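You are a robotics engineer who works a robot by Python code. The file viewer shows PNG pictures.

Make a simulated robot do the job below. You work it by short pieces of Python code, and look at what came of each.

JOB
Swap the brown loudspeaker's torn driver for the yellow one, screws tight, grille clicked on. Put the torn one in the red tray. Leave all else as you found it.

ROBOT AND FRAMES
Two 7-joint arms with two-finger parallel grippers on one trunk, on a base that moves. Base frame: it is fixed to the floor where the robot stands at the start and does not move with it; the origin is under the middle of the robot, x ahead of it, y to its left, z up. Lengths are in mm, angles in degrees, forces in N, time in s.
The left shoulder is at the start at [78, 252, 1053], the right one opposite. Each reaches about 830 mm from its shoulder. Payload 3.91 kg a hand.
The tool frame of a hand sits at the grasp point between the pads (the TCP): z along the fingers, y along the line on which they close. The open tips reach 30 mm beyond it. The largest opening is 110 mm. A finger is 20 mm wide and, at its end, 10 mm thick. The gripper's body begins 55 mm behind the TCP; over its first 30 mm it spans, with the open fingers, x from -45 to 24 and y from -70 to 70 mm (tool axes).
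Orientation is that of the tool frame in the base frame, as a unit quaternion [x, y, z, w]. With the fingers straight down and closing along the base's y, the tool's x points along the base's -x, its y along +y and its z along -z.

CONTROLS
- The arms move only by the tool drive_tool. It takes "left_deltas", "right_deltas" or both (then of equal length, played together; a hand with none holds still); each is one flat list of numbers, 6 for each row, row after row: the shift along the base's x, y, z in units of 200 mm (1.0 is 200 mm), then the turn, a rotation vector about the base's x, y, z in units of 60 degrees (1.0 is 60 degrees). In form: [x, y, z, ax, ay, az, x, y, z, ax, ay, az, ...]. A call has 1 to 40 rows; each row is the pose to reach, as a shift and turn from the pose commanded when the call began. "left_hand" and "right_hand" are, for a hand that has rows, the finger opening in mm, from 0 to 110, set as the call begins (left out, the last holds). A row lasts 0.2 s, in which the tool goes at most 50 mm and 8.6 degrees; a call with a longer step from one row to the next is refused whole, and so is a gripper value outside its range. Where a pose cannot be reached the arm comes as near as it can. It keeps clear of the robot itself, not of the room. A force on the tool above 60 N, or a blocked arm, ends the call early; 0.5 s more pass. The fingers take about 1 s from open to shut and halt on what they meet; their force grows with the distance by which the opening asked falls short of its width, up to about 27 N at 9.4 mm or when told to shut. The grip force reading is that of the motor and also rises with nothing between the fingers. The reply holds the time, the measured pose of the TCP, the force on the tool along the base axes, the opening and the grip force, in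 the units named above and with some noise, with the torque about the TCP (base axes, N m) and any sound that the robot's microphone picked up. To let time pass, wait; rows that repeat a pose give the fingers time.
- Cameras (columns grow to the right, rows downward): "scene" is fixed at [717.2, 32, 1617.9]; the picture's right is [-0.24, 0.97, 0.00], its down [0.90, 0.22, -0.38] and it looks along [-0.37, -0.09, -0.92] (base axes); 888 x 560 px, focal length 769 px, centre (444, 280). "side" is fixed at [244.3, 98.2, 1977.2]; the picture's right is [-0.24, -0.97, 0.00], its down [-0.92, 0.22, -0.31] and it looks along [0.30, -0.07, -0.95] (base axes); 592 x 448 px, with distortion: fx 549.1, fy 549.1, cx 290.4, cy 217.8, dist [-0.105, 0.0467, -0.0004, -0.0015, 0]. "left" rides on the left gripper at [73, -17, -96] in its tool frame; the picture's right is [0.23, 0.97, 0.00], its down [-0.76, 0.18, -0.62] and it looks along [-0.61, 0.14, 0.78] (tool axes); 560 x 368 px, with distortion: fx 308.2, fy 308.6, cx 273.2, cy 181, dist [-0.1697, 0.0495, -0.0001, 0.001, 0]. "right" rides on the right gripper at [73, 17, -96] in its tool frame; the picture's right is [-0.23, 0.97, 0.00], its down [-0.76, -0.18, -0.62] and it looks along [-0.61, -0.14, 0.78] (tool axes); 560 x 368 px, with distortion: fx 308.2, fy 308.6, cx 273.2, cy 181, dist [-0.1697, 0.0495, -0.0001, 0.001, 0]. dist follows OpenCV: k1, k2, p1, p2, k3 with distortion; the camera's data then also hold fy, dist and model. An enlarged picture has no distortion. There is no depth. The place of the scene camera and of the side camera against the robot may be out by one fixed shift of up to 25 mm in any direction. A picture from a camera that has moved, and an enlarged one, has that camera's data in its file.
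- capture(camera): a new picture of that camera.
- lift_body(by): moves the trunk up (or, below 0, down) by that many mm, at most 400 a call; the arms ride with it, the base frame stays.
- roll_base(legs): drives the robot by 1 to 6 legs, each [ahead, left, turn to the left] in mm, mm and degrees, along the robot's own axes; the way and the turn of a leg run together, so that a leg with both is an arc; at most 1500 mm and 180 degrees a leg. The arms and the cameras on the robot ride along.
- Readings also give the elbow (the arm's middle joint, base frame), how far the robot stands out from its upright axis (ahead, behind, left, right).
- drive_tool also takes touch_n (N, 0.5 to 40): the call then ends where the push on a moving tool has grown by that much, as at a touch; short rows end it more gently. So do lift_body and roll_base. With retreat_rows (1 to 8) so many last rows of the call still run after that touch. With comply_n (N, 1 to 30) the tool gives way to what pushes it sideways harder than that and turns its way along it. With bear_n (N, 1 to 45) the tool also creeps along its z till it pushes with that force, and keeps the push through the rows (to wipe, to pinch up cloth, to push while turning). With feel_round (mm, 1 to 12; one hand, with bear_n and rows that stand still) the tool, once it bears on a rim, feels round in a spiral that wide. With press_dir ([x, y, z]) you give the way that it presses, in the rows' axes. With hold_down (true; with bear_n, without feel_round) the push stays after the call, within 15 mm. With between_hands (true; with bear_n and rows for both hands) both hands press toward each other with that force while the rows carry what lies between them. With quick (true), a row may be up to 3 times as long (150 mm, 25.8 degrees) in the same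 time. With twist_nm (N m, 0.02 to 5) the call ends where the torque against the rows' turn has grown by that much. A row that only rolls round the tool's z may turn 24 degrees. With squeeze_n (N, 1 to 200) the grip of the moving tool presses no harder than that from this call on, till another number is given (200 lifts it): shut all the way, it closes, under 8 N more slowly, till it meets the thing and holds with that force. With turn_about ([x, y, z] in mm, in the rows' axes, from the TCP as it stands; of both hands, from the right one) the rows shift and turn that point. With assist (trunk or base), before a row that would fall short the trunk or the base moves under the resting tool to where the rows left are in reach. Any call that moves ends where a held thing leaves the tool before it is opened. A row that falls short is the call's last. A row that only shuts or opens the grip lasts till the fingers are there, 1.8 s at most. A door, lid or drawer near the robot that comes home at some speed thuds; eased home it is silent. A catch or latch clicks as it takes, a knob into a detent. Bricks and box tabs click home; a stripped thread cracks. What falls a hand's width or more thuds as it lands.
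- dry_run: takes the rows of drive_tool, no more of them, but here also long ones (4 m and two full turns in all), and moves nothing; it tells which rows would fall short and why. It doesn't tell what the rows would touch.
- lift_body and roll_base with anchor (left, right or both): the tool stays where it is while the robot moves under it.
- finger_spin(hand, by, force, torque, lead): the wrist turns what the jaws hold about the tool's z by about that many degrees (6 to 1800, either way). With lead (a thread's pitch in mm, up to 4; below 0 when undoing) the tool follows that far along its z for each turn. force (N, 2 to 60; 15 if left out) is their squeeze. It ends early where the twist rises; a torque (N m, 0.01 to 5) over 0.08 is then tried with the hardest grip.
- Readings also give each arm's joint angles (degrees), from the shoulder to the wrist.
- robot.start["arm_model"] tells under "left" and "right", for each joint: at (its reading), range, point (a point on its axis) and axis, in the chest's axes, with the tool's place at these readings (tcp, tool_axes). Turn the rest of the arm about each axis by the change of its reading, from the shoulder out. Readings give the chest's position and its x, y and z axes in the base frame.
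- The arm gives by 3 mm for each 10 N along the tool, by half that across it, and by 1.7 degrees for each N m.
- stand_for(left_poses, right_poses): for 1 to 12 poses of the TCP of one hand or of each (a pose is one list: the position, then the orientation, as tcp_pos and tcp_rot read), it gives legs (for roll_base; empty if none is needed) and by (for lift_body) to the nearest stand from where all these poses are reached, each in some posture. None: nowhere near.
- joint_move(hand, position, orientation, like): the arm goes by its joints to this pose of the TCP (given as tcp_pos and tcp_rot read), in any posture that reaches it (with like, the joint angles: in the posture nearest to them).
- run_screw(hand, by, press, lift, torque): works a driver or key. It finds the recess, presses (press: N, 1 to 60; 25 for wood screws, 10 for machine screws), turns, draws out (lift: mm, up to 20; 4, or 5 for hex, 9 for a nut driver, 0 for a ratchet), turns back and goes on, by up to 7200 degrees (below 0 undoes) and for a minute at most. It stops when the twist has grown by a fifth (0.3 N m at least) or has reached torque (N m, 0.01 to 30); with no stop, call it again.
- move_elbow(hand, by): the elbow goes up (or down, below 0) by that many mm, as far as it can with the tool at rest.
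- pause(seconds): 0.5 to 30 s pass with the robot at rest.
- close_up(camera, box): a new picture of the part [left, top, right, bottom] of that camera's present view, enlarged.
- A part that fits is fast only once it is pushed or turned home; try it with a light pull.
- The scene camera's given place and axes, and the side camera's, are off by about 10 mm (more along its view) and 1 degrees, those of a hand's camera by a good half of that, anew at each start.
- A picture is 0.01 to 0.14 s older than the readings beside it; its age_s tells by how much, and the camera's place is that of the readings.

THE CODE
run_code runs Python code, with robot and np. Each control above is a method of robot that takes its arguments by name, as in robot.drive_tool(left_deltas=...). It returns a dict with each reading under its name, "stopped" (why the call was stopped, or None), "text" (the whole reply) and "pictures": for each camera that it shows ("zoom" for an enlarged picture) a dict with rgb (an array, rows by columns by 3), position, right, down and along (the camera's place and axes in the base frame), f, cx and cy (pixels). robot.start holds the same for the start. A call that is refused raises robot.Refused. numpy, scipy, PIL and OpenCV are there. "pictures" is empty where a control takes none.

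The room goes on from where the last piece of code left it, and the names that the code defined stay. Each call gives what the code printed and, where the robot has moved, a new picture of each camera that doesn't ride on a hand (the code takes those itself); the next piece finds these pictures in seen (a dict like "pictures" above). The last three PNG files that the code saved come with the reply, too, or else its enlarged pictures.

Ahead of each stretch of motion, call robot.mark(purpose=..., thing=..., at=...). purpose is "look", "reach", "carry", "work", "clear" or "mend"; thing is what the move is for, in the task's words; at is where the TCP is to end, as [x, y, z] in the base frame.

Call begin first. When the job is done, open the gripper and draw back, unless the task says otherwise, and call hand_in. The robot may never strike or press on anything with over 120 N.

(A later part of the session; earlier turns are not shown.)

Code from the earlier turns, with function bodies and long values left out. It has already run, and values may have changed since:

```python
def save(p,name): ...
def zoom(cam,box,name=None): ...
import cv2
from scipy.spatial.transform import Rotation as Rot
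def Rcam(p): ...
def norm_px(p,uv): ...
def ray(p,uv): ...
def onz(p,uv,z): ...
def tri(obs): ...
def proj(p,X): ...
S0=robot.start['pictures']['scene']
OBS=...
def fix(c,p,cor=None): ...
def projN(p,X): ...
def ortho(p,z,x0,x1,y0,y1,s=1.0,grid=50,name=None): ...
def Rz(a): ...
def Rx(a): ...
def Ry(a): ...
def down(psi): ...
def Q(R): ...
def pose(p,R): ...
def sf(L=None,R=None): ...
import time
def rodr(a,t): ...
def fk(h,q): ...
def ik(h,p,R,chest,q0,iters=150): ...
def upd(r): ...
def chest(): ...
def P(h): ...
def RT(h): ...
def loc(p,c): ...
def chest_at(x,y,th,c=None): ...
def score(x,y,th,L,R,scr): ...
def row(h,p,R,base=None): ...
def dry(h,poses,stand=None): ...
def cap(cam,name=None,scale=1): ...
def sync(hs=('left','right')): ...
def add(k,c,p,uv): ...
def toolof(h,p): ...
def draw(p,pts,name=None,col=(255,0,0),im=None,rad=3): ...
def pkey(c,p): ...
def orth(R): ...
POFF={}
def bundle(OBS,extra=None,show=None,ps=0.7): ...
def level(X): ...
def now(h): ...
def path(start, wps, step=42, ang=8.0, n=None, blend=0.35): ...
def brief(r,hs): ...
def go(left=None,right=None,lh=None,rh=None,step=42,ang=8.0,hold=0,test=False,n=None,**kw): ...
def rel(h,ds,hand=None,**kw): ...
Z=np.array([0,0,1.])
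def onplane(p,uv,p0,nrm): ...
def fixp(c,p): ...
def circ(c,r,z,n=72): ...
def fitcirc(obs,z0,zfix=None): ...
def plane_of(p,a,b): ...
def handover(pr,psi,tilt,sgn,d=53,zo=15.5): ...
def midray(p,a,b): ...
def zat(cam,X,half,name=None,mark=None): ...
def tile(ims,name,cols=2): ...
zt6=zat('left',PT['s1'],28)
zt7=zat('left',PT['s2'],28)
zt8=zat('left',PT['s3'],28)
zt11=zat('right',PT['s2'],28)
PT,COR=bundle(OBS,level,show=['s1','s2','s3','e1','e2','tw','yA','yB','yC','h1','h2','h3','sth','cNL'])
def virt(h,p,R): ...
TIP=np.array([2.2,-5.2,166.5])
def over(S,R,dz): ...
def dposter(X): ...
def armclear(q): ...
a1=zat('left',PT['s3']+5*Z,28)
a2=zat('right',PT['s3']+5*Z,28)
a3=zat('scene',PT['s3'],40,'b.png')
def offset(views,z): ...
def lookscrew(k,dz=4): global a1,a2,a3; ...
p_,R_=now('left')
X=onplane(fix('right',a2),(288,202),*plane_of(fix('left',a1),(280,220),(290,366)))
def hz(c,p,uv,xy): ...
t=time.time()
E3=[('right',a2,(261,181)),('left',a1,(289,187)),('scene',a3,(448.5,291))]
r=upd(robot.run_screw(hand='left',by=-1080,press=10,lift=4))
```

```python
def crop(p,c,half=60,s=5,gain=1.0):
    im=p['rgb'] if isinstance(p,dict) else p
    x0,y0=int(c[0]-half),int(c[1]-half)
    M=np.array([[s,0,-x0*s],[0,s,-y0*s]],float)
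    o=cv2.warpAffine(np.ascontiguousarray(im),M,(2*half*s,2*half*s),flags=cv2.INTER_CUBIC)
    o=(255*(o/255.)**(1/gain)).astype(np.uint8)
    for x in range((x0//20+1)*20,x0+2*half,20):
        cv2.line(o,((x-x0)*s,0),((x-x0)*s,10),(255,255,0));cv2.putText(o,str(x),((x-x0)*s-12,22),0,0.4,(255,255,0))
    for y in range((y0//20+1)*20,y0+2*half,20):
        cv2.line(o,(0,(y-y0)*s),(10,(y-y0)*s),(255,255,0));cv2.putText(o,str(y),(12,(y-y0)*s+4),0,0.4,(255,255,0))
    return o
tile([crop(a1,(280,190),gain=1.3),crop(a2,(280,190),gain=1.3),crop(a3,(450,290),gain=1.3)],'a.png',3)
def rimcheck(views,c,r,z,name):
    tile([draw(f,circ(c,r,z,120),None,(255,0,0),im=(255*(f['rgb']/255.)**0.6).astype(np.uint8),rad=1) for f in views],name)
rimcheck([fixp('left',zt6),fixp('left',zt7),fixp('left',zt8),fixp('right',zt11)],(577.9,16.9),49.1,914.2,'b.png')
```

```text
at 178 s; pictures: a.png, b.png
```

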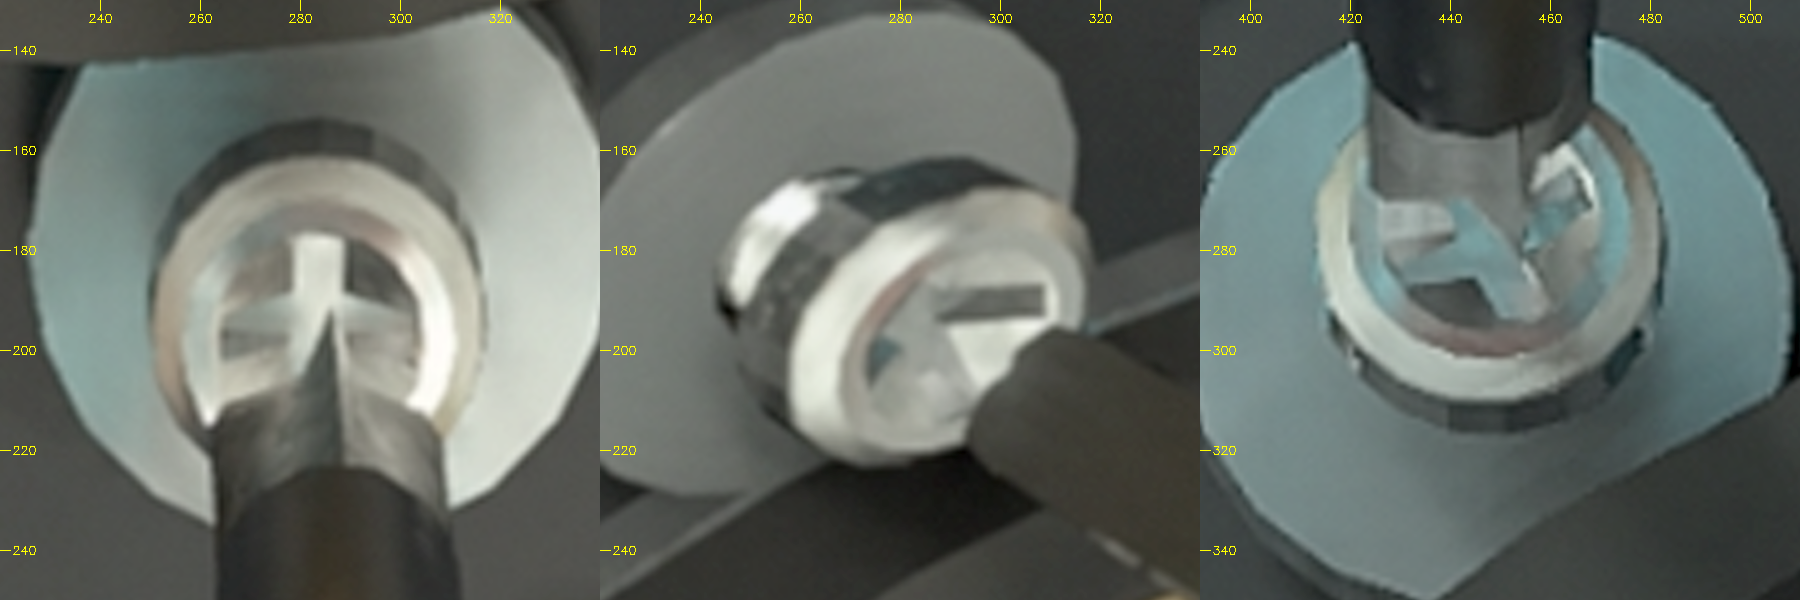

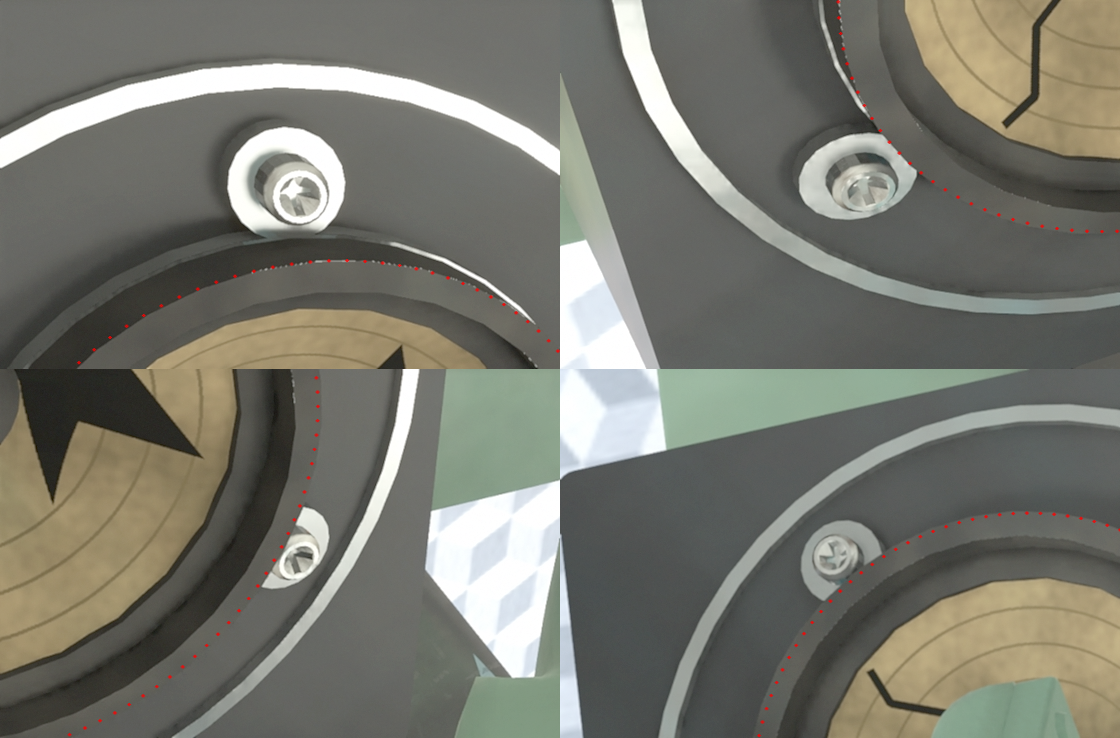

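```python
old=(a1,a2,a3)
r=upd(robot.run_screw(hand='left',by=-540,press=10,lift=4));brief(r,['left'])
lookscrew('s3')
tile([crop(old[1],(280,190),gain=1.3),crop(a2,(280,190),gain=1.3),crop(old[2],(450,290),gain=1.3),crop(a3,(450,290),gain=1.3)],'b.png',2)
```

```text
t=206.6 stopped=None
 left pos [537.0, -22.9, 1080.4] cam [ 537.49  -22.75 1081.54] F [0.1, -0.5, -1.1] T [-0.03, 0.02, 0.03] open 29.1 grip 27.4 q [122.3, 6.4, -86.2, 100.3, -76.8, 92.5, 84.8]
 # turned: -538.0
tip [534.98 -19.18 915.  ] z axis [ -1.49  -0.61 -57.28] yaw -176.01941947042565
at 207 s; pictures: scene, side, a.png, b.png
```

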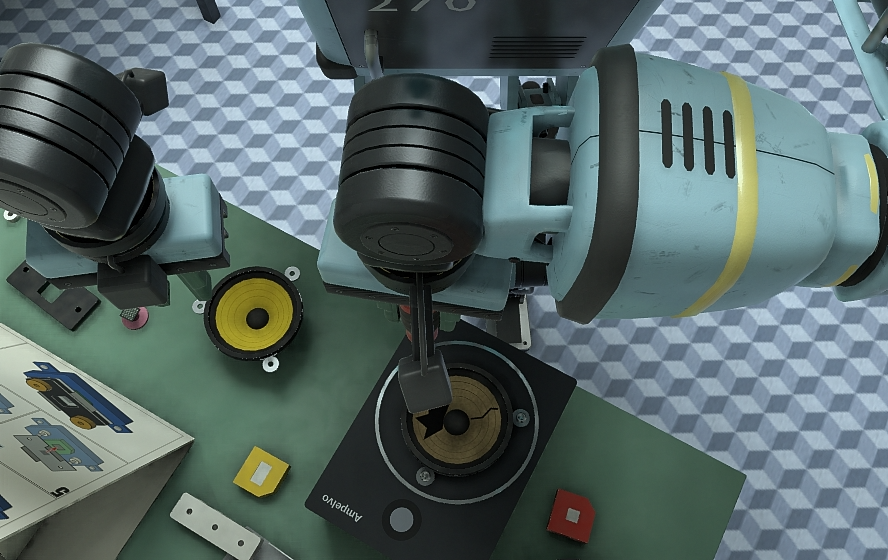

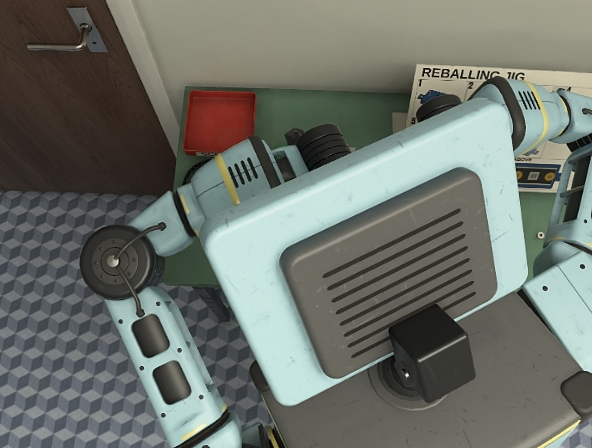

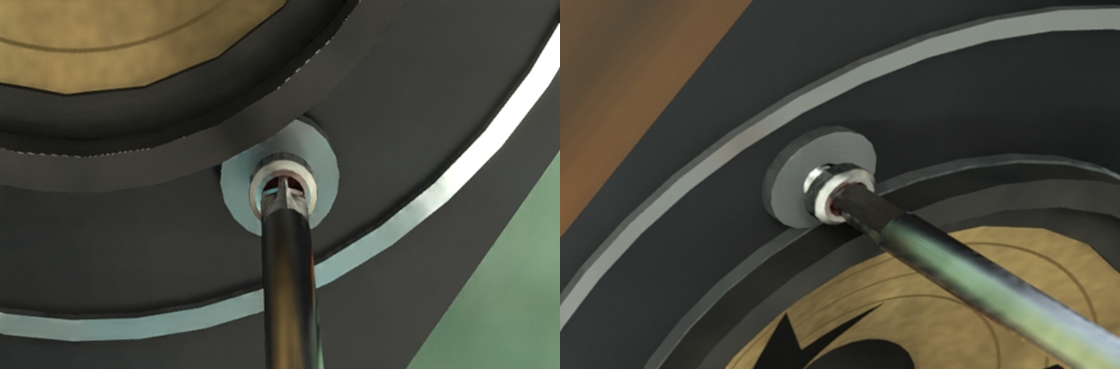

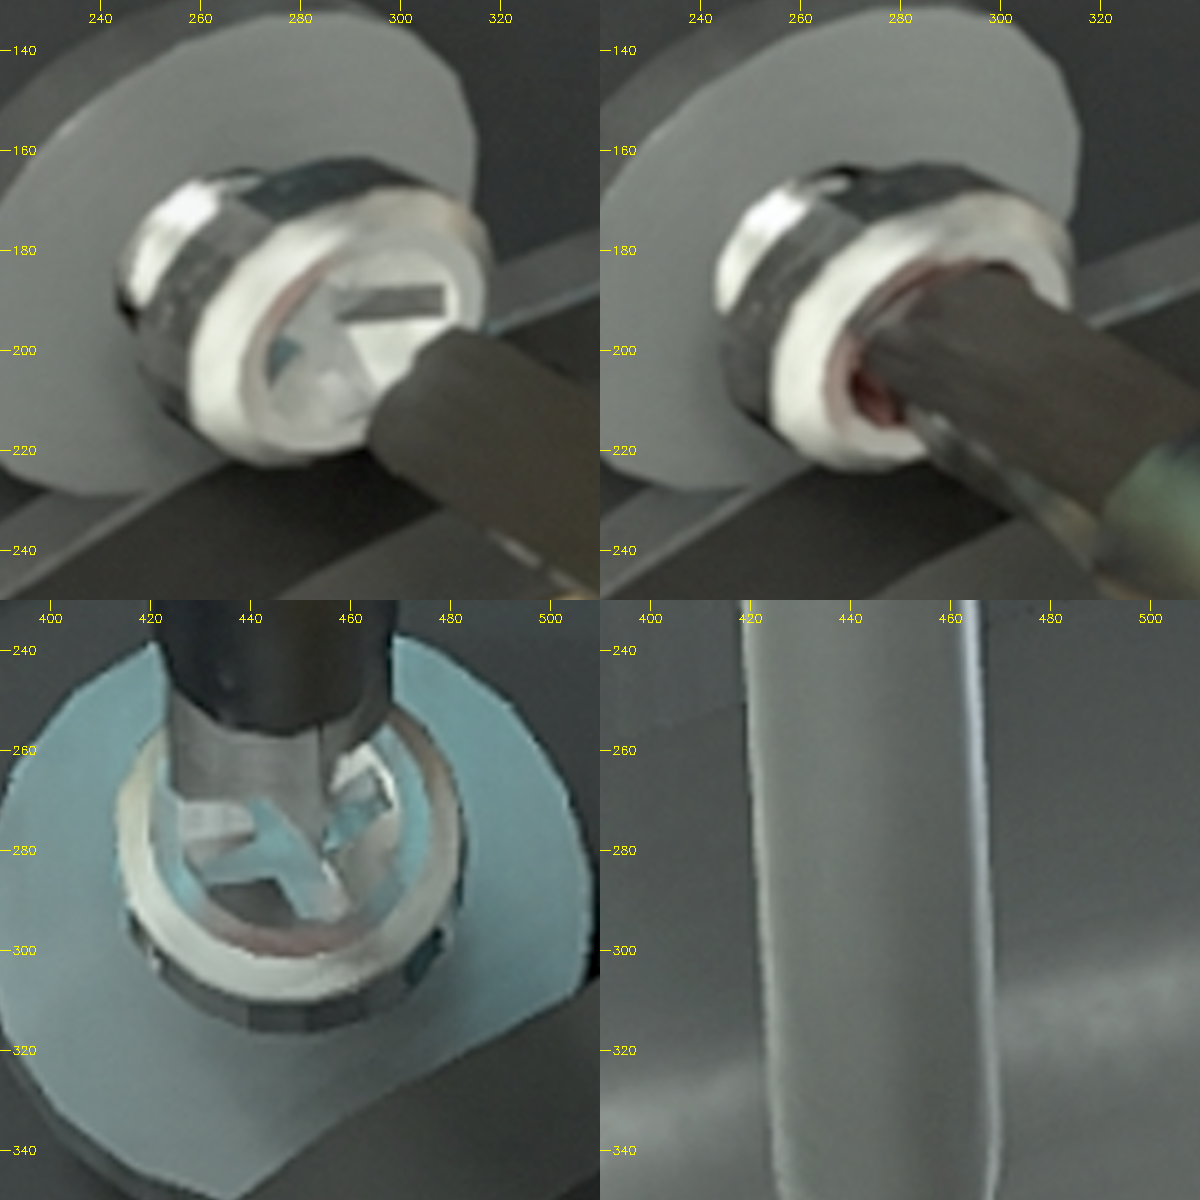

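```python
OBS['e3']=E3+[('left',old[0],(284.5,180)),('left',a1,(280,177))]
def level(X):
    r=[]
    for g in(('yA','yB','yC'),('s1','s2','s3'),('h1','h2','h3'),('y1','y2','y3'),('e1','e2','e3')):
        r+=[(X[g[0]][2]-X[k][2])/0.3 for k in g[1:]]
    return np.array(r)
PT,COR=bundle(OBS,level,show=['s1','s2','s3','e1','e2','e3','yA','yB','yC','h1','h2','h3','sth'])
for k,v in POFF.items():print([k[0]]+[float(x) for x in k[1:]],v)
p_,R_=now('left');pl=plane_of(fixp('left',a1),(286,215),(289,366))
for uv in((338,231),(559,352)):
    X=onplane(fixp('right',a2),uv,*pl);print(X,R_.T@(X-p_))
print('by head',R_.T@(PT['e3']+[0,0,8]-p_))
```

```text
yA [ 457.75 -187.03  842.83] sd [0.59 0.59 1.11] res [0.33 0.81 0.55]
yB [ 514.54 -267.52  842.83] sd [0.62 0.69 1.14] res [0.14 0.48 0.23 0.59]
yC [ 555.65 -178.    842.85] sd [0.5  0.52 1.09] res [0.23 0.63 0.41 0.91 0.07]
s1 [632.41   1.35 911.52] sd [0.39 0.39 0.85] res [0.25 0.84 0.31 0.89]
s2 [563.6   71.32 911.65] sd [0.44 0.43 0.87] res [0.77 0.71 1.11 0.52]
s3 [537.7  -23.06 911.43] sd [0.42 0.42 0.86] res [1.17 0.81 0.98 1.21]
h1 [ 707.58 -215.97  814.52] sd [0.7  0.67 1.38] res [0.18 0.4  0.22]
h2 [ 715.41 -187.17  814.53] sd [0.68 0.62 1.39] res [0.23 0.4  0.31]
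h3 [ 723.43 -158.24  814.53] sd [0.67 0.58 1.39] res [0.07 0.39 0.37]
sth [759.67 -85.54 801.21] sd [0.57 0.5  1.28] res [0.32 0.11 0.05 0.44]
e1 [632.59   1.54 907.31] sd [0.42 0.4  0.91] res [1.38 0.1  1.24]
e2 [563.36  71.72 907.31] sd [0.49 0.44 0.94] res [0.43 0.46]
e3 [537.4  -23.1  907.47] sd [0.38 0.37 0.94] res [0.56 0.39 0.09 0.11 0.15]
[[ 4.98  7.63 30.55 -0.98  0.21  0.18]
 [-4.    9.33 19.36  0.51  0.08 -0.22]
 [-4.53 -8.33  6.01  0.13 -0.21  0.4 ]
 [-2.53  0.05 -8.7   0.25  0.17  0.09]] [ -2.12   4.02 -20.46   9.63   0.38  29.24]
pose offs max [0.95 0.99 0.67 0.13 0.09 0.04] cost 35.89409618063233
['left', 410.5, 221.9, 1172.2] [-0.29  0.28  0.16  0.02  0.01 -0.  ]
['left', 504.4, 249.0, 1292.7] [-0.05  0.02  0.03 -0.01  0.01  0.01]
['left', 576.1, -60.6, 1096.3] [-0.04  0.34  0.07 -0.01  0.01 -0.01]
['left', 579.1, 41.4, 1174.6] [-0.23  0.74 -0.14  0.03 -0.03 -0.01]
['left', 598.2, 25.0, 1181.0] [ 0.06  0.18 -0.05  0.01 -0.01 -0.  ]
['left', 611.6, 0.3, 1175.4] [ 0.14 -0.22 -0.02  0.    0.01  0.01]
['left', 752.4, 69.0, 1155.5] [-0.81  0.26  0.44 -0.05  0.    0.01]
['right', 254.9, -141.7, 1126.6] [ 0.95  0.09  0.62 -0.09  0.02  0.  ]
['right', 442.1, -140.3, 1247.7] [-0.51 -0.34 -0.58  0.13 -0.02  0.02]
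['right', 483.3, -215.5, 1163.2] [ 0.02 -0.99 -0.67  0.02 -0.07 -0.04]
['right', 650.6, -86.7, 1227.6] [ 0.94 -0.74 -0.13 -0.03  0.09  0.01]
['right', 852.9, -61.9, 1000.7] [ 0.01  0.2   0.29 -0.01 -0.01  0.01]
[537.49 -23.43 932.2 ] [  3.95  -0.64 149.29]
[536.19 -23.23 978.35] [  1.43  -0.52 103.19]
by head [  4.33  -1.12 166.01]
at 207 s; pictures: none, as the robot has not moved
```

```python
TIP=np.array([4.2,-1.0,166.5])
p_,R_=now('left');Rs=R_
robot.mark(purpose='carry',thing='screwdriver',at=list(over(PT['s1'],Rs,7)))
go(left=[(p_+[0,0,14],Rs),(over(PT['s1'],Rs,18),Rs),(over(PT['s1'],Rs,7),Rs)],step=18)
lookscrew('s1');a4=zat('right',PT['s3']+4*Z,28);tile([a1,a2,a4],'a.png')
```

```text
t=208.7 stopped=None
 left pos [631.0, 2.2, 1086.5] cam [ 632.52    3.06 1084.41] F [0.7, -0.1, -0.2] T [0.01, -0.02, 0.0] open 29.1 grip 27.3 q [118.0, 3.3, -82.4, 79.5, -83.8, 99.0, 67.4]
 # left joints allow a turn about the tool's z of: [240.0, -100.0]
tip [633.18   2.83 917.86] z axis [ -1.19  -0.53 -57.29] yaw -175.91410794340348
at 209 s; pictures: scene, side, b.png, a.png
```

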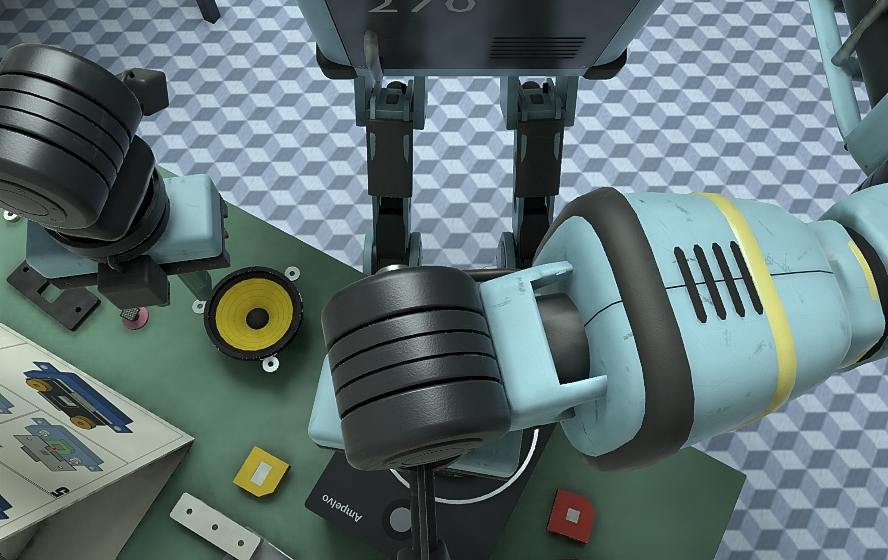

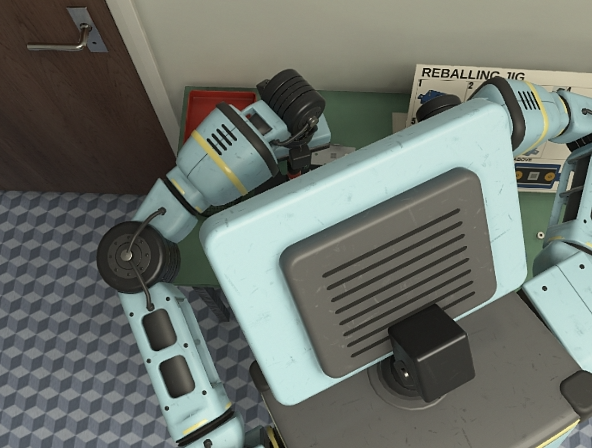

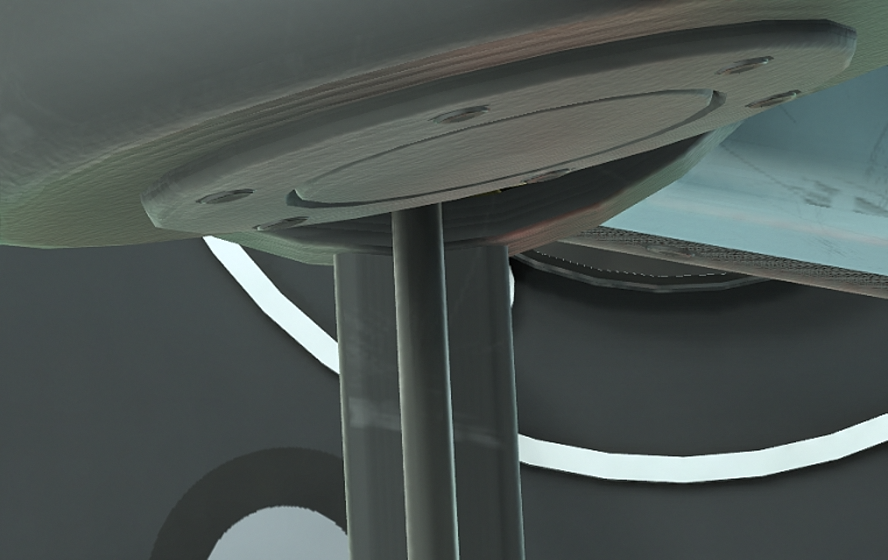

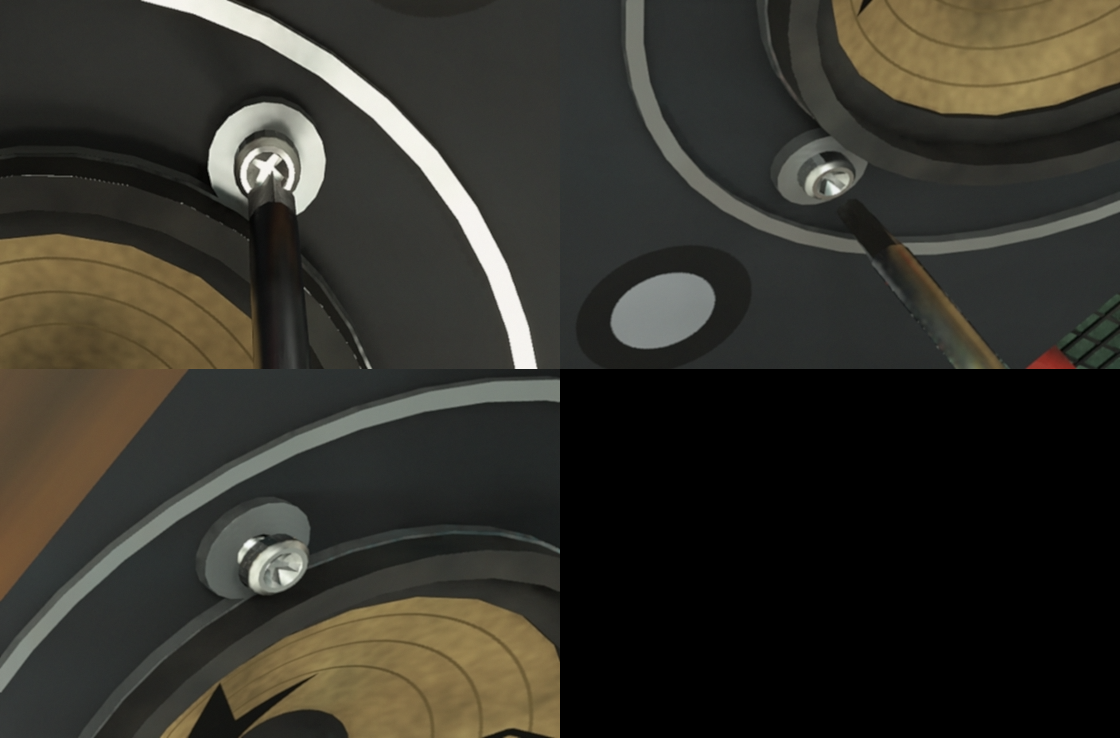

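```python
d=offset([('left',a1,(268,172),(272,205),(283,366)),('right',a2,(273,182),(324,254),(421,366))],911.5);print('move by',d)
add('s1','left',a1,(268,172));add('s1','right',a2,(273,182))
robot.mark(purpose='work',thing='screw',at=list(now('left')[0]+[0,0,-8]))
if np.linalg.norm(d)>1.3: rel('left',[[d[0],d[1],0]])
def undo(total,first=14):
    done=0;n=0
    while done<total-60 and n<4:
        r=upd(robot.run_screw(hand='left',by=-(total-done),press=first if n==0 else 10,lift=4));brief(r,['left']);n+=1
        done+=-r['turned']
        if r['stopped'] or -r['turned']<100: break
    print('turned in all',done)
undo(2150)
lookscrew('s1')
```

```text
left head [633.3    3.27 911.5 ] n [-0.37  0.93  0.  ] d 0.23
right head [633.31   3.75 911.5 ] n [ 0.83 -0.56  0.02] d -1.44
move by [-2.14 -0.59]
t=209.2 stopped=None
 left pos [630.3, 0.9, 1085.7] cam [ 630.81    0.2  1083.76] F [0.2, 0.4, 0.1] T [0.02, 0.0, -0.03] open 29.1 grip 27.0 q [118.0, 3.4, -82.4, 80.1, -83.8, 99.0, 67.8]
 # left joints allow a turn about the tool's z of: [240.0, -100.0]
t=263.5 stopped=None
 left pos [635.2, 2.1, 1084.4] cam [ 637.77    3.45 1082.13] F [-0.3, 0.3, -1.1] T [0.0, -0.03, 0.0] open 29.1 grip 27.1 q [119.0, 3.8, -83.9, 78.5, -81.5, 96.9, 129.1]
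 # turned: -536.0
t=311.4 stopped=None
 left pos [636.2, 4.3, 1085.1] cam [ 637.33    3.75 1083.34] F [-0.7, 0.6, 0.3] T [-0.02, -0.02, -0.01] open 29.1 grip 26.7 q [118.4, 3.3, -82.6, 77.5, -82.0, 98.5, 108.9]
 # turned: -913.0
t=349.1 stopped=None
 left pos [635.6, 3.3, 1080.8] cam [ 636.23    3.19 1081.56] F [-0.2, 0.3, -0.4] T [0.0, 0.04, 0.03] open 29.1 grip 27.1 q [117.7, 2.3, -81.9, 76.7, -83.2, 100.4, 63.2]
 # turned: -700.0
turned in all 2149.0
tip [631.44   2.46 915.07] z axis [ -3.08  -0.63 -57.21] yaw -178.4585061558035
at 349 s; pictures: scene, side, b.png, a.png
```

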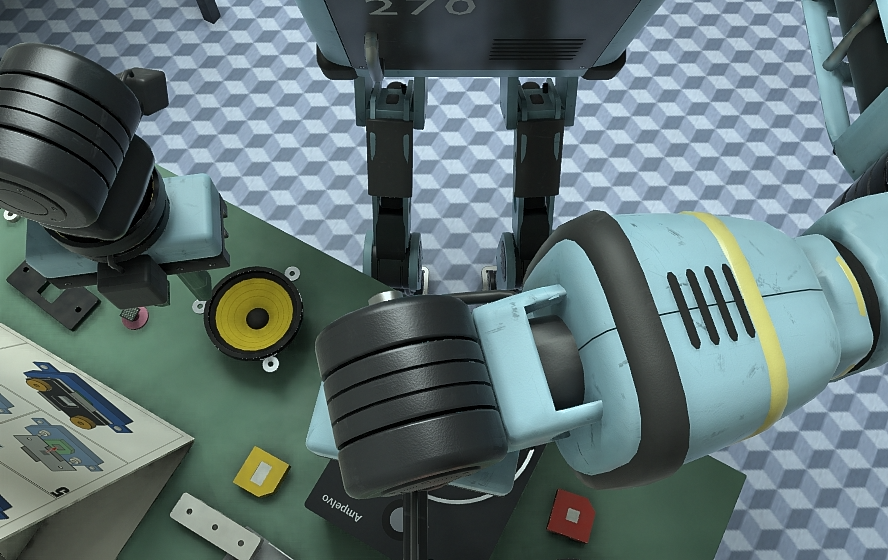

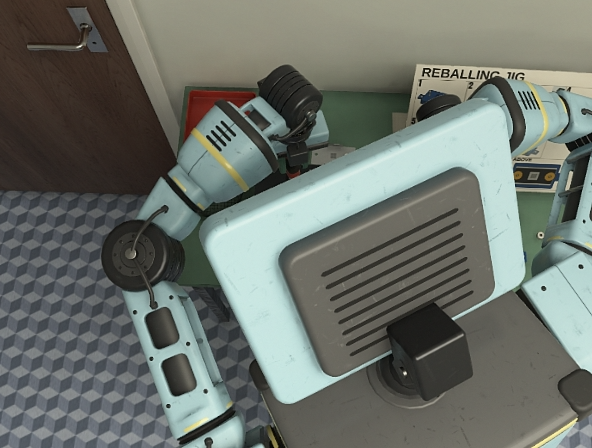

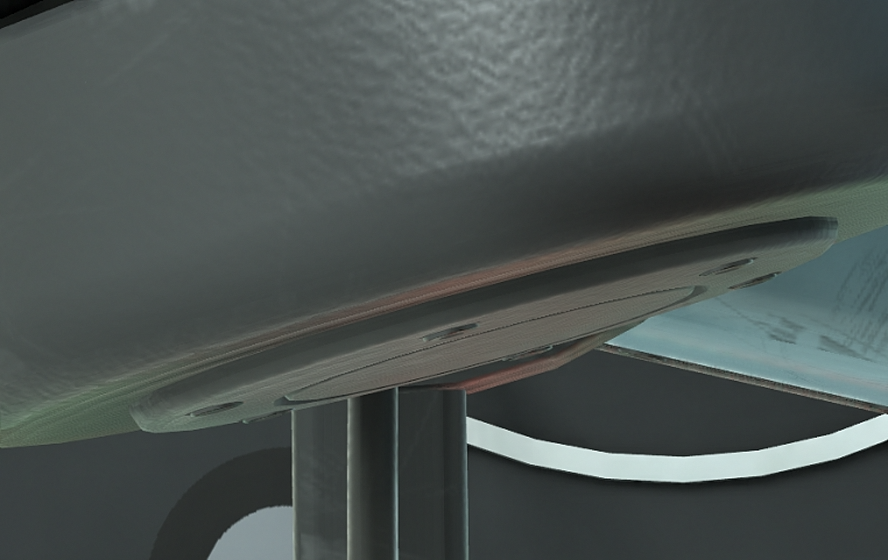

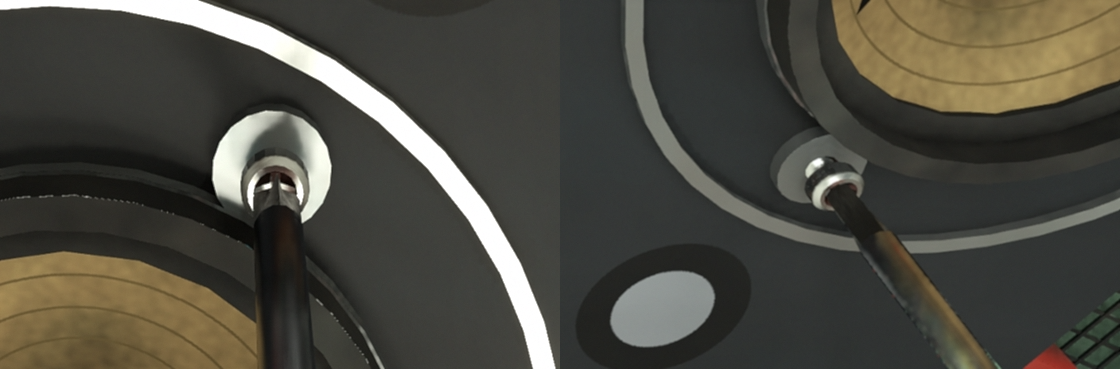

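```python
old=(a1,a2,a3)
print('ear',hz('right',a2,(260,169),PT['s1']),'head',hz('right',a2,(281,194),PT['s1']))
undo(270,10)
lookscrew('s1');tile([crop(old[1],(275,185),gain=1.3),crop(a2,(275,185),gain=1.3)],'b.png',2)
```

```text
ear [632.21   1.49 909.85] head [632.16   1.53 917.78]
t=366.0 stopped=None
 left pos [635.9, 2.5, 1082.4] cam [ 636.86    3.33 1080.82] F [0.2, 0.8, -1.0] T [0.0, 0.02, 0.01] open 29.1 grip 26.8 q [118.4, 2.3, -82.6, 78.2, -84.9, 100.3, -40.0]
 # turned: -269.0
turned in all 269.0
tip [633.71   2.31 914.3 ] z axis [ -1.1    1.13 -57.28] yaw 77.20395739889004
at 366 s; pictures: scene, side, a.png, b.png
```

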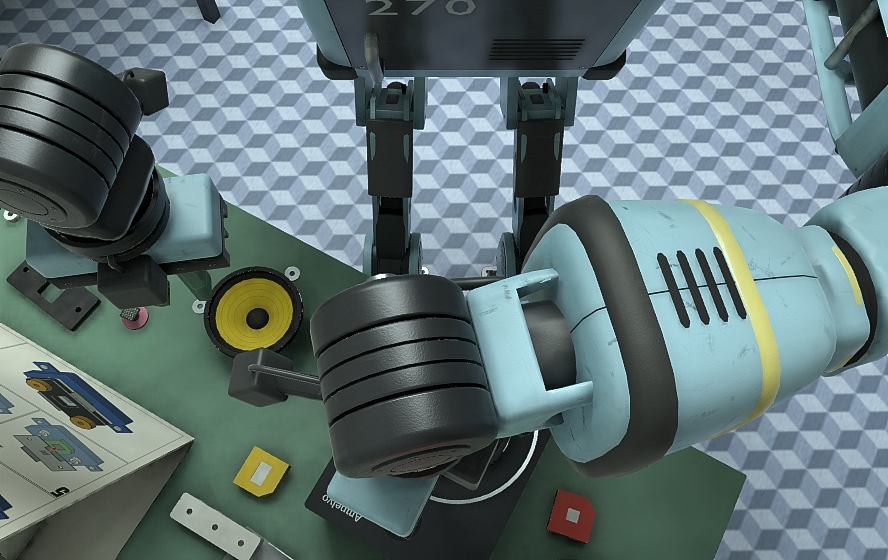

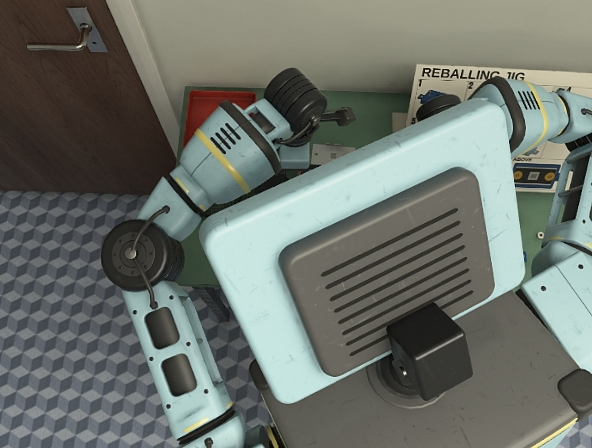

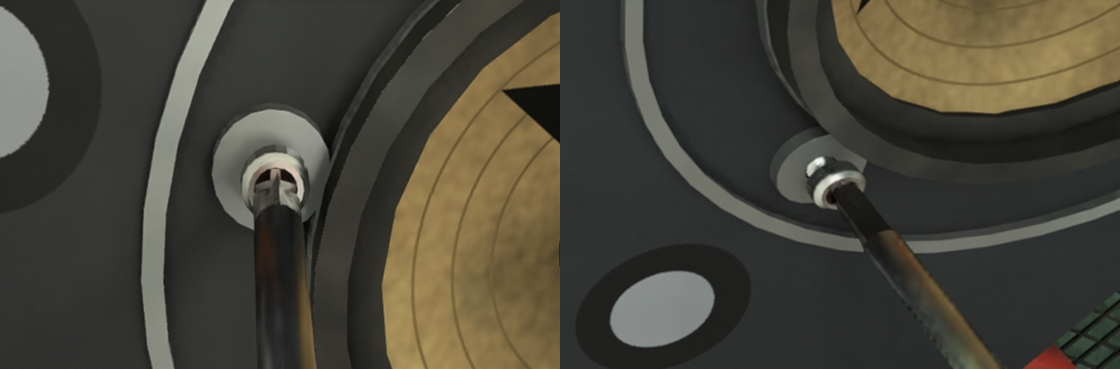

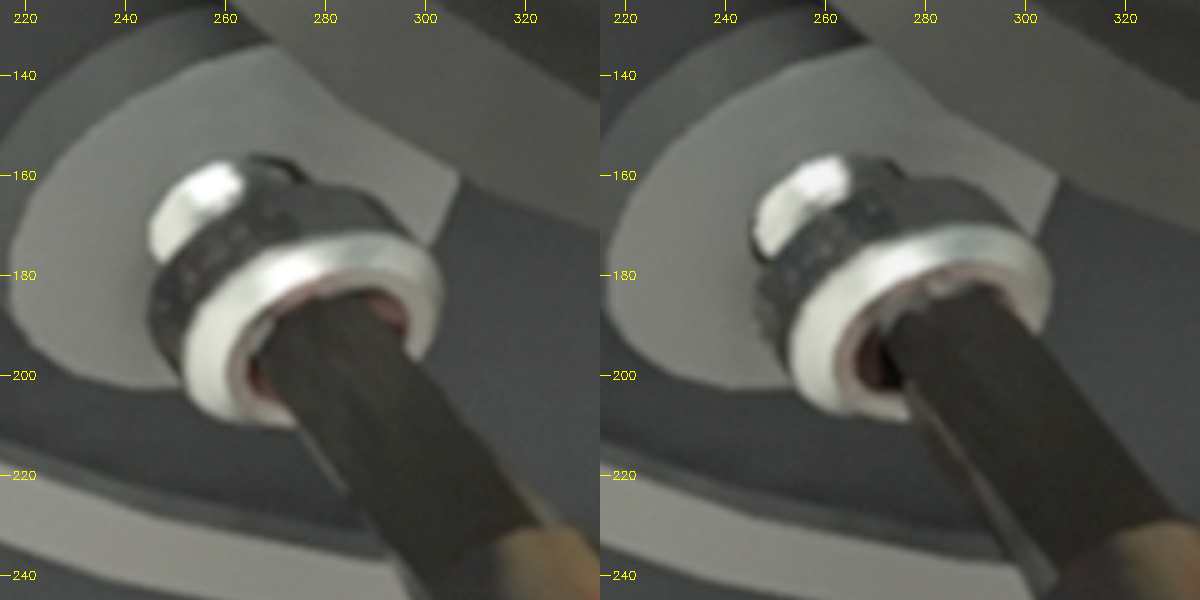

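```python
def upright(R):
    a=R@TIP;a/=np.linalg.norm(a);c=np.cross(a,-Z);return Rot.from_rotvec(c).as_matrix()@R
p_,R_=now('left');Rs=upright(R_)
robot.mark(purpose='carry',thing='screwdriver',at=list(over(PT['s2'],Rs,7)))
go(left=[(p_+[0,0,14],R_),(over(PT['s2'],Rs,18),Rs),(over(PT['s2'],Rs,7),Rs)],step=18)
lookscrew('s2')
```

```text
t=368.2 stopped=None
 left pos [563.5, 70.3, 1086.5] cam [ 563.12   72.04 1084.67] F [0.4, 0.3, -0.5] T [-0.04, 0.0, -0.02] open 29.1 grip 27.0 q [118.8, 18.9, -81.7, 103.5, -81.3, 99.9, -31.0]
 # left joints allow a turn about the tool's z of: [140.0, -230.0]
tip [562.59  71.38 918.12] z axis [ -0.2    1.26 -57.29] yaw 77.1534950304827
at 368 s; pictures: scene, side, b.png, a.png
```

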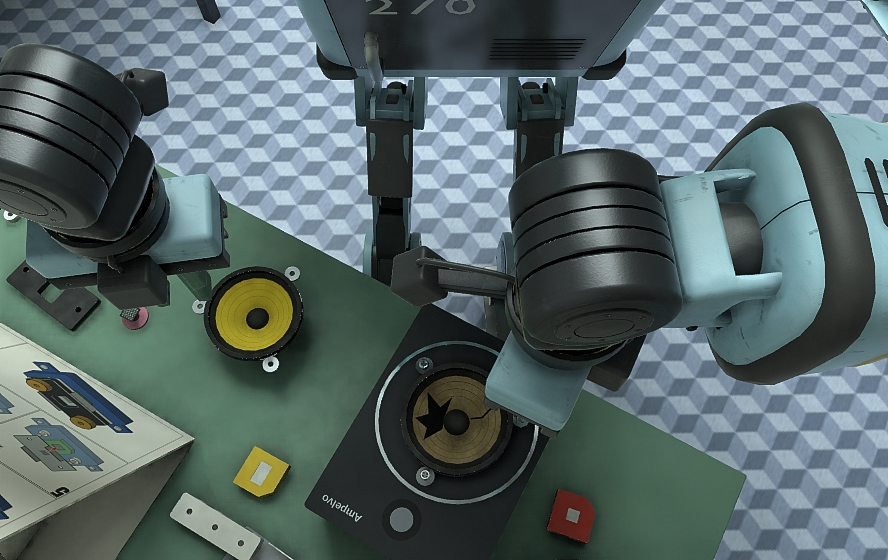

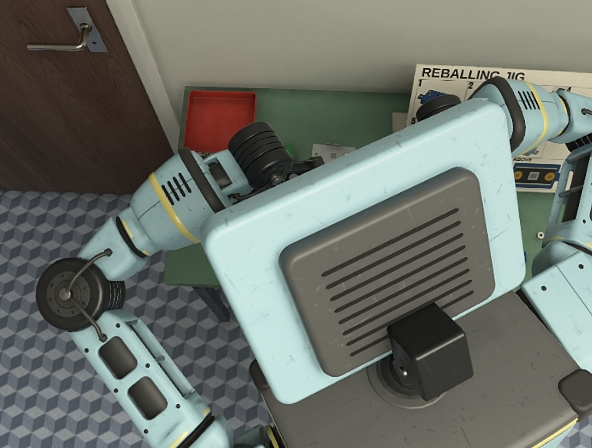

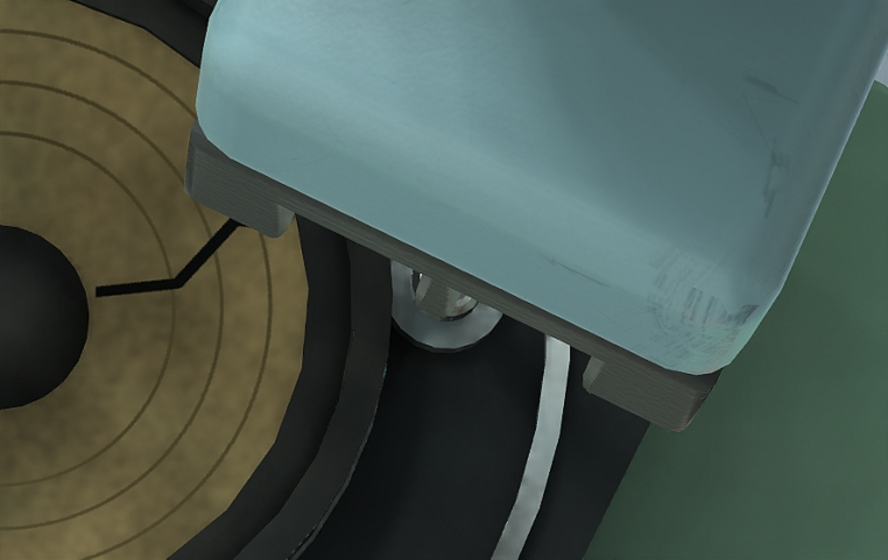

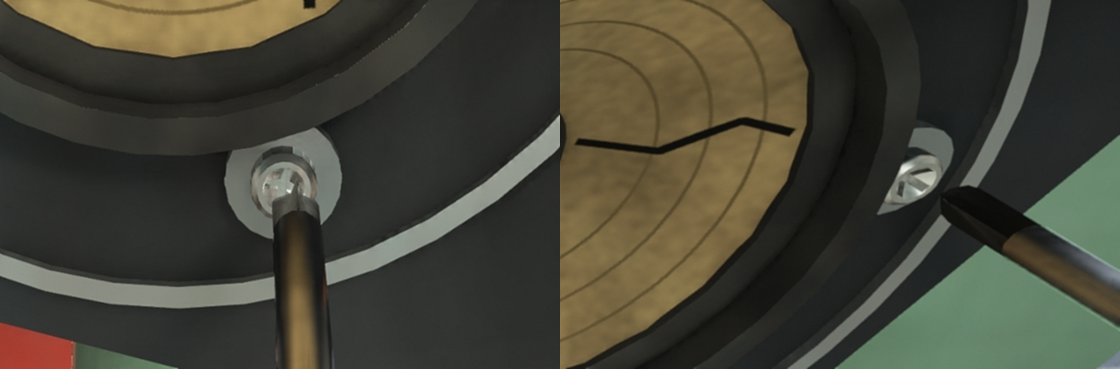

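```python
d=offset([('left',a1,(283,186),(297,213),(306,366)),('right',a2,(356,182),(458,238),(559,297))],911.5)
add('s2','left',a1,(283,186));add('s2','right',a2,(356,182))
robot.mark(purpose='work',thing='screw',at=list(now('left')[0]+[1.5,0.7,-8]))
rel('left',[[1.5,0.7,0]])
undo(2300)
lookscrew('s2')
```

```text
left head [563.54  71.37 911.5 ] n [ 1.    0.07 -0.  ] d 1.66
right head [564.23  74.27 911.5 ] n [ 0.96 -0.27  0.01] d 0.42
t=368.8 stopped=None
 left pos [564.8, 72.9, 1085.9] cam [ 566.02   73.52 1084.37] F [-0.1, 0.0, -1.2] T [-0.04, -0.01, -0.02] open 29.1 grip 27.0 q [118.8, 18.8, -81.7, 103.2, -81.4, 99.9, -31.3]
 # left joints allow a turn about the tool's z of: [140.0, -240.0]
t=431.1 stopped=None
 left pos [562.5, 66.5, 1084.1] cam [ 563.24   66.84 1082.16] F [-0.2, -0.9, -0.5] T [-0.01, 0.01, -0.01] open 29.1 grip 27.0 q [124.2, 19.2, -88.2, 103.5, -76.6, 93.4, 131.6]
 # turned: -756.0
t=480.3 stopped=None
 left pos [562.8, 67.2, 1084.8] cam [ 563.65   68.31 1083.8 ] F [-0.2, 0.0, -0.9] T [-0.02, -0.01, -0.01] open 29.1 grip 26.9 q [124.0, 19.2, -87.9, 102.9, -76.1, 93.9, 112.1]
 # turned: -912.0
t=519.6 stopped=None
 left pos [562.5, 67.7, 1082.3] cam [ 563.44   65.79 1080.59] F [0.0, 0.5, -0.9] T [0.01, 0.02, -0.01] open 29.1 grip 26.4 q [121.7, 17.4, -85.9, 102.8, -79.8, 98.3, -1.4]
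 # turned: -631.0
turned in all 2299.0
tip [563.68  71.98 914.15] z axis [ -0.66   3.42 -57.19] yaw 106.4705145708269
at 520 s; pictures: scene, side, b.png, a.png
```

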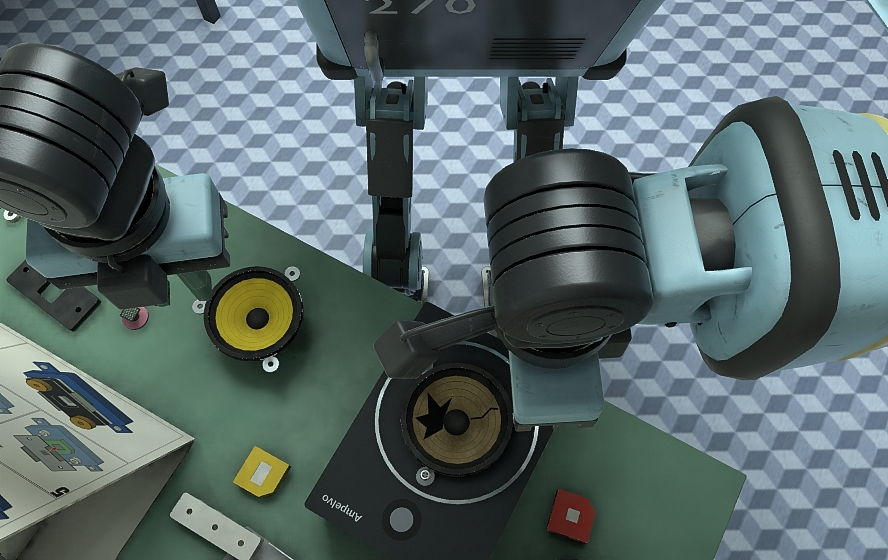

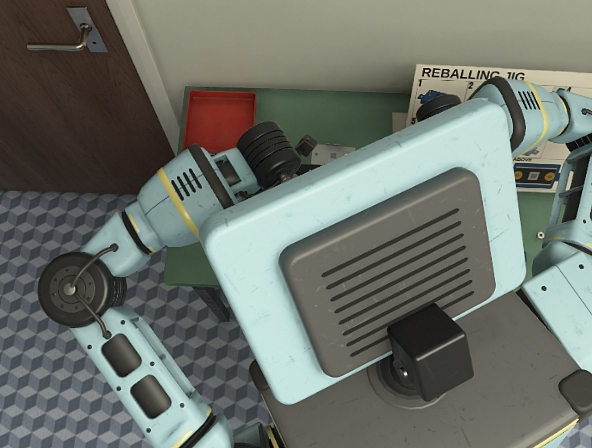

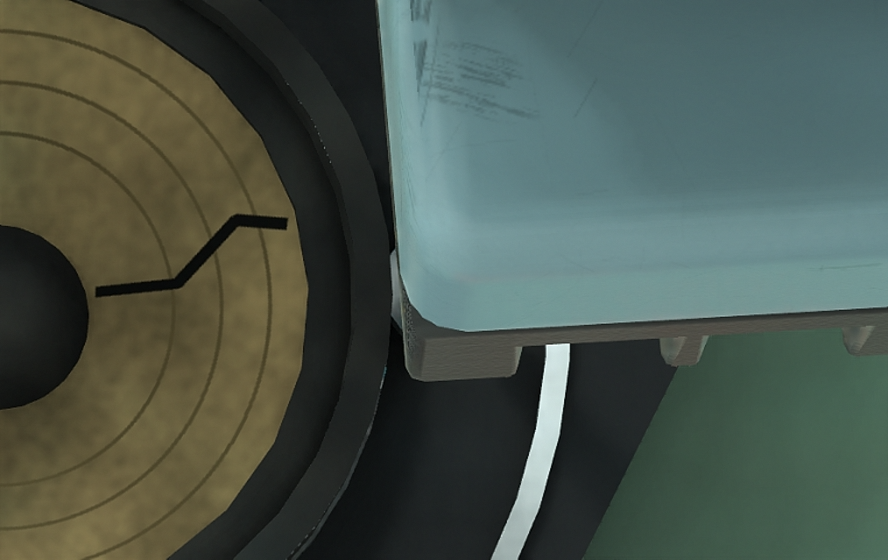

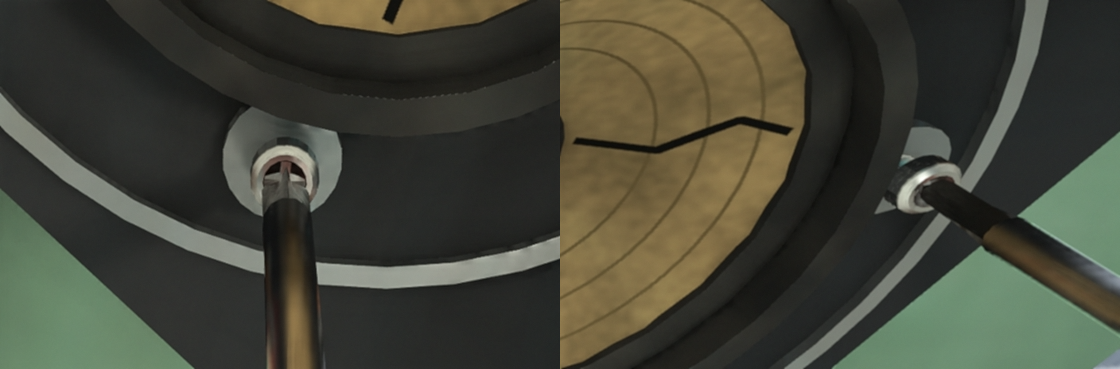

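```python
print('head',hz('right',a2,(370,190),PT['s2']))
t0,Rr0=toolof('right',robot.start['pictures']['right']);fS=fix('scene',S0)
for uv in((278,30),(318,37),(322,68),(283,62)): print('block',Rr0.T@(onplane(fS,uv,t0+Rr0@[-45,0,0],Rr0[:,0])-t0))
for uv in((246,34),(380,60),(376,43)): print('rail',Rr0.T@(onplane(fS,uv,t0+Rr0@[-24,0,0],Rr0[:,0])-t0))
def boxpts(x,y,z,n=7):
    return np.array([[a,b,c] for a in np.linspace(*x,n) for b in np.linspace(*y,n) for c in np.linspace(*z,3)])
GR=np.vstack([boxpts((-24,24),(-57,57),(-105,-55)),boxpts((-45,-24),(-18,18),(-108,-72),4),boxpts((60,92),(0,34),(-115,-80),3)])
for k in('h1','h2'):
    print(k,[(y,round(min(dposter(PT[k]+[0,0,29.5]+down(y)@g) for g in GR))) for y in range(-165,60,15)])
for k,y in(('h1',-75),('h1',-105),('h2',-15)):
    q=ik('right',PT[k]+[0,0,29.5],down(y),chest(),[97.6,30,-90.9,80,-97.5,76.7,-27.4])[0];print(q,armclear(q))
```

```text
head [563.28  71.41 917.33]
block [-45.   -12.47 -96.39]
block [-45.    18.45 -97.68]
block [-45.    15.85 -60.44]
block [-45.   -16.41 -57.75]
rail [-24.   -54.95 -54.5 ]
rail [-24.    56.38 -56.2 ]
rail [-24.    54.78 -76.22]
h1 [(-165, 2), (-150, 2), (-135, 3), (-120, 6), (-105, 4), (-90, 3), (-75, 3), (-60, 3), (-45, 2), (-30, 2), (-15, 3), (0, 3), (15, 2), (30, 2), (45, 3)]
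h2 [(-165, 11), (-150, 15), (-135, 23), (-120, 25), (-105, 27), (-90, 28), (-75, 25), (-60, 27), (-45, 14), (-30, 11), (-15, 15), (0, 13), (15, 11), (30, 15), (45, 23)]
[  96.78   49.14  -94.74   96.85 -102.03   75.32  -41.45] (86, np.float64(0.05))
[  95.8    49.19  -93.37   96.85 -102.56   76.    -11.6 ] (86, np.float64(0.05))
[  98.85   44.22  -97.05   93.37 -100.58   74.61  -99.97] (97, np.float64(0.1))
at 520 s; pictures: none, as the robot has not moved
```

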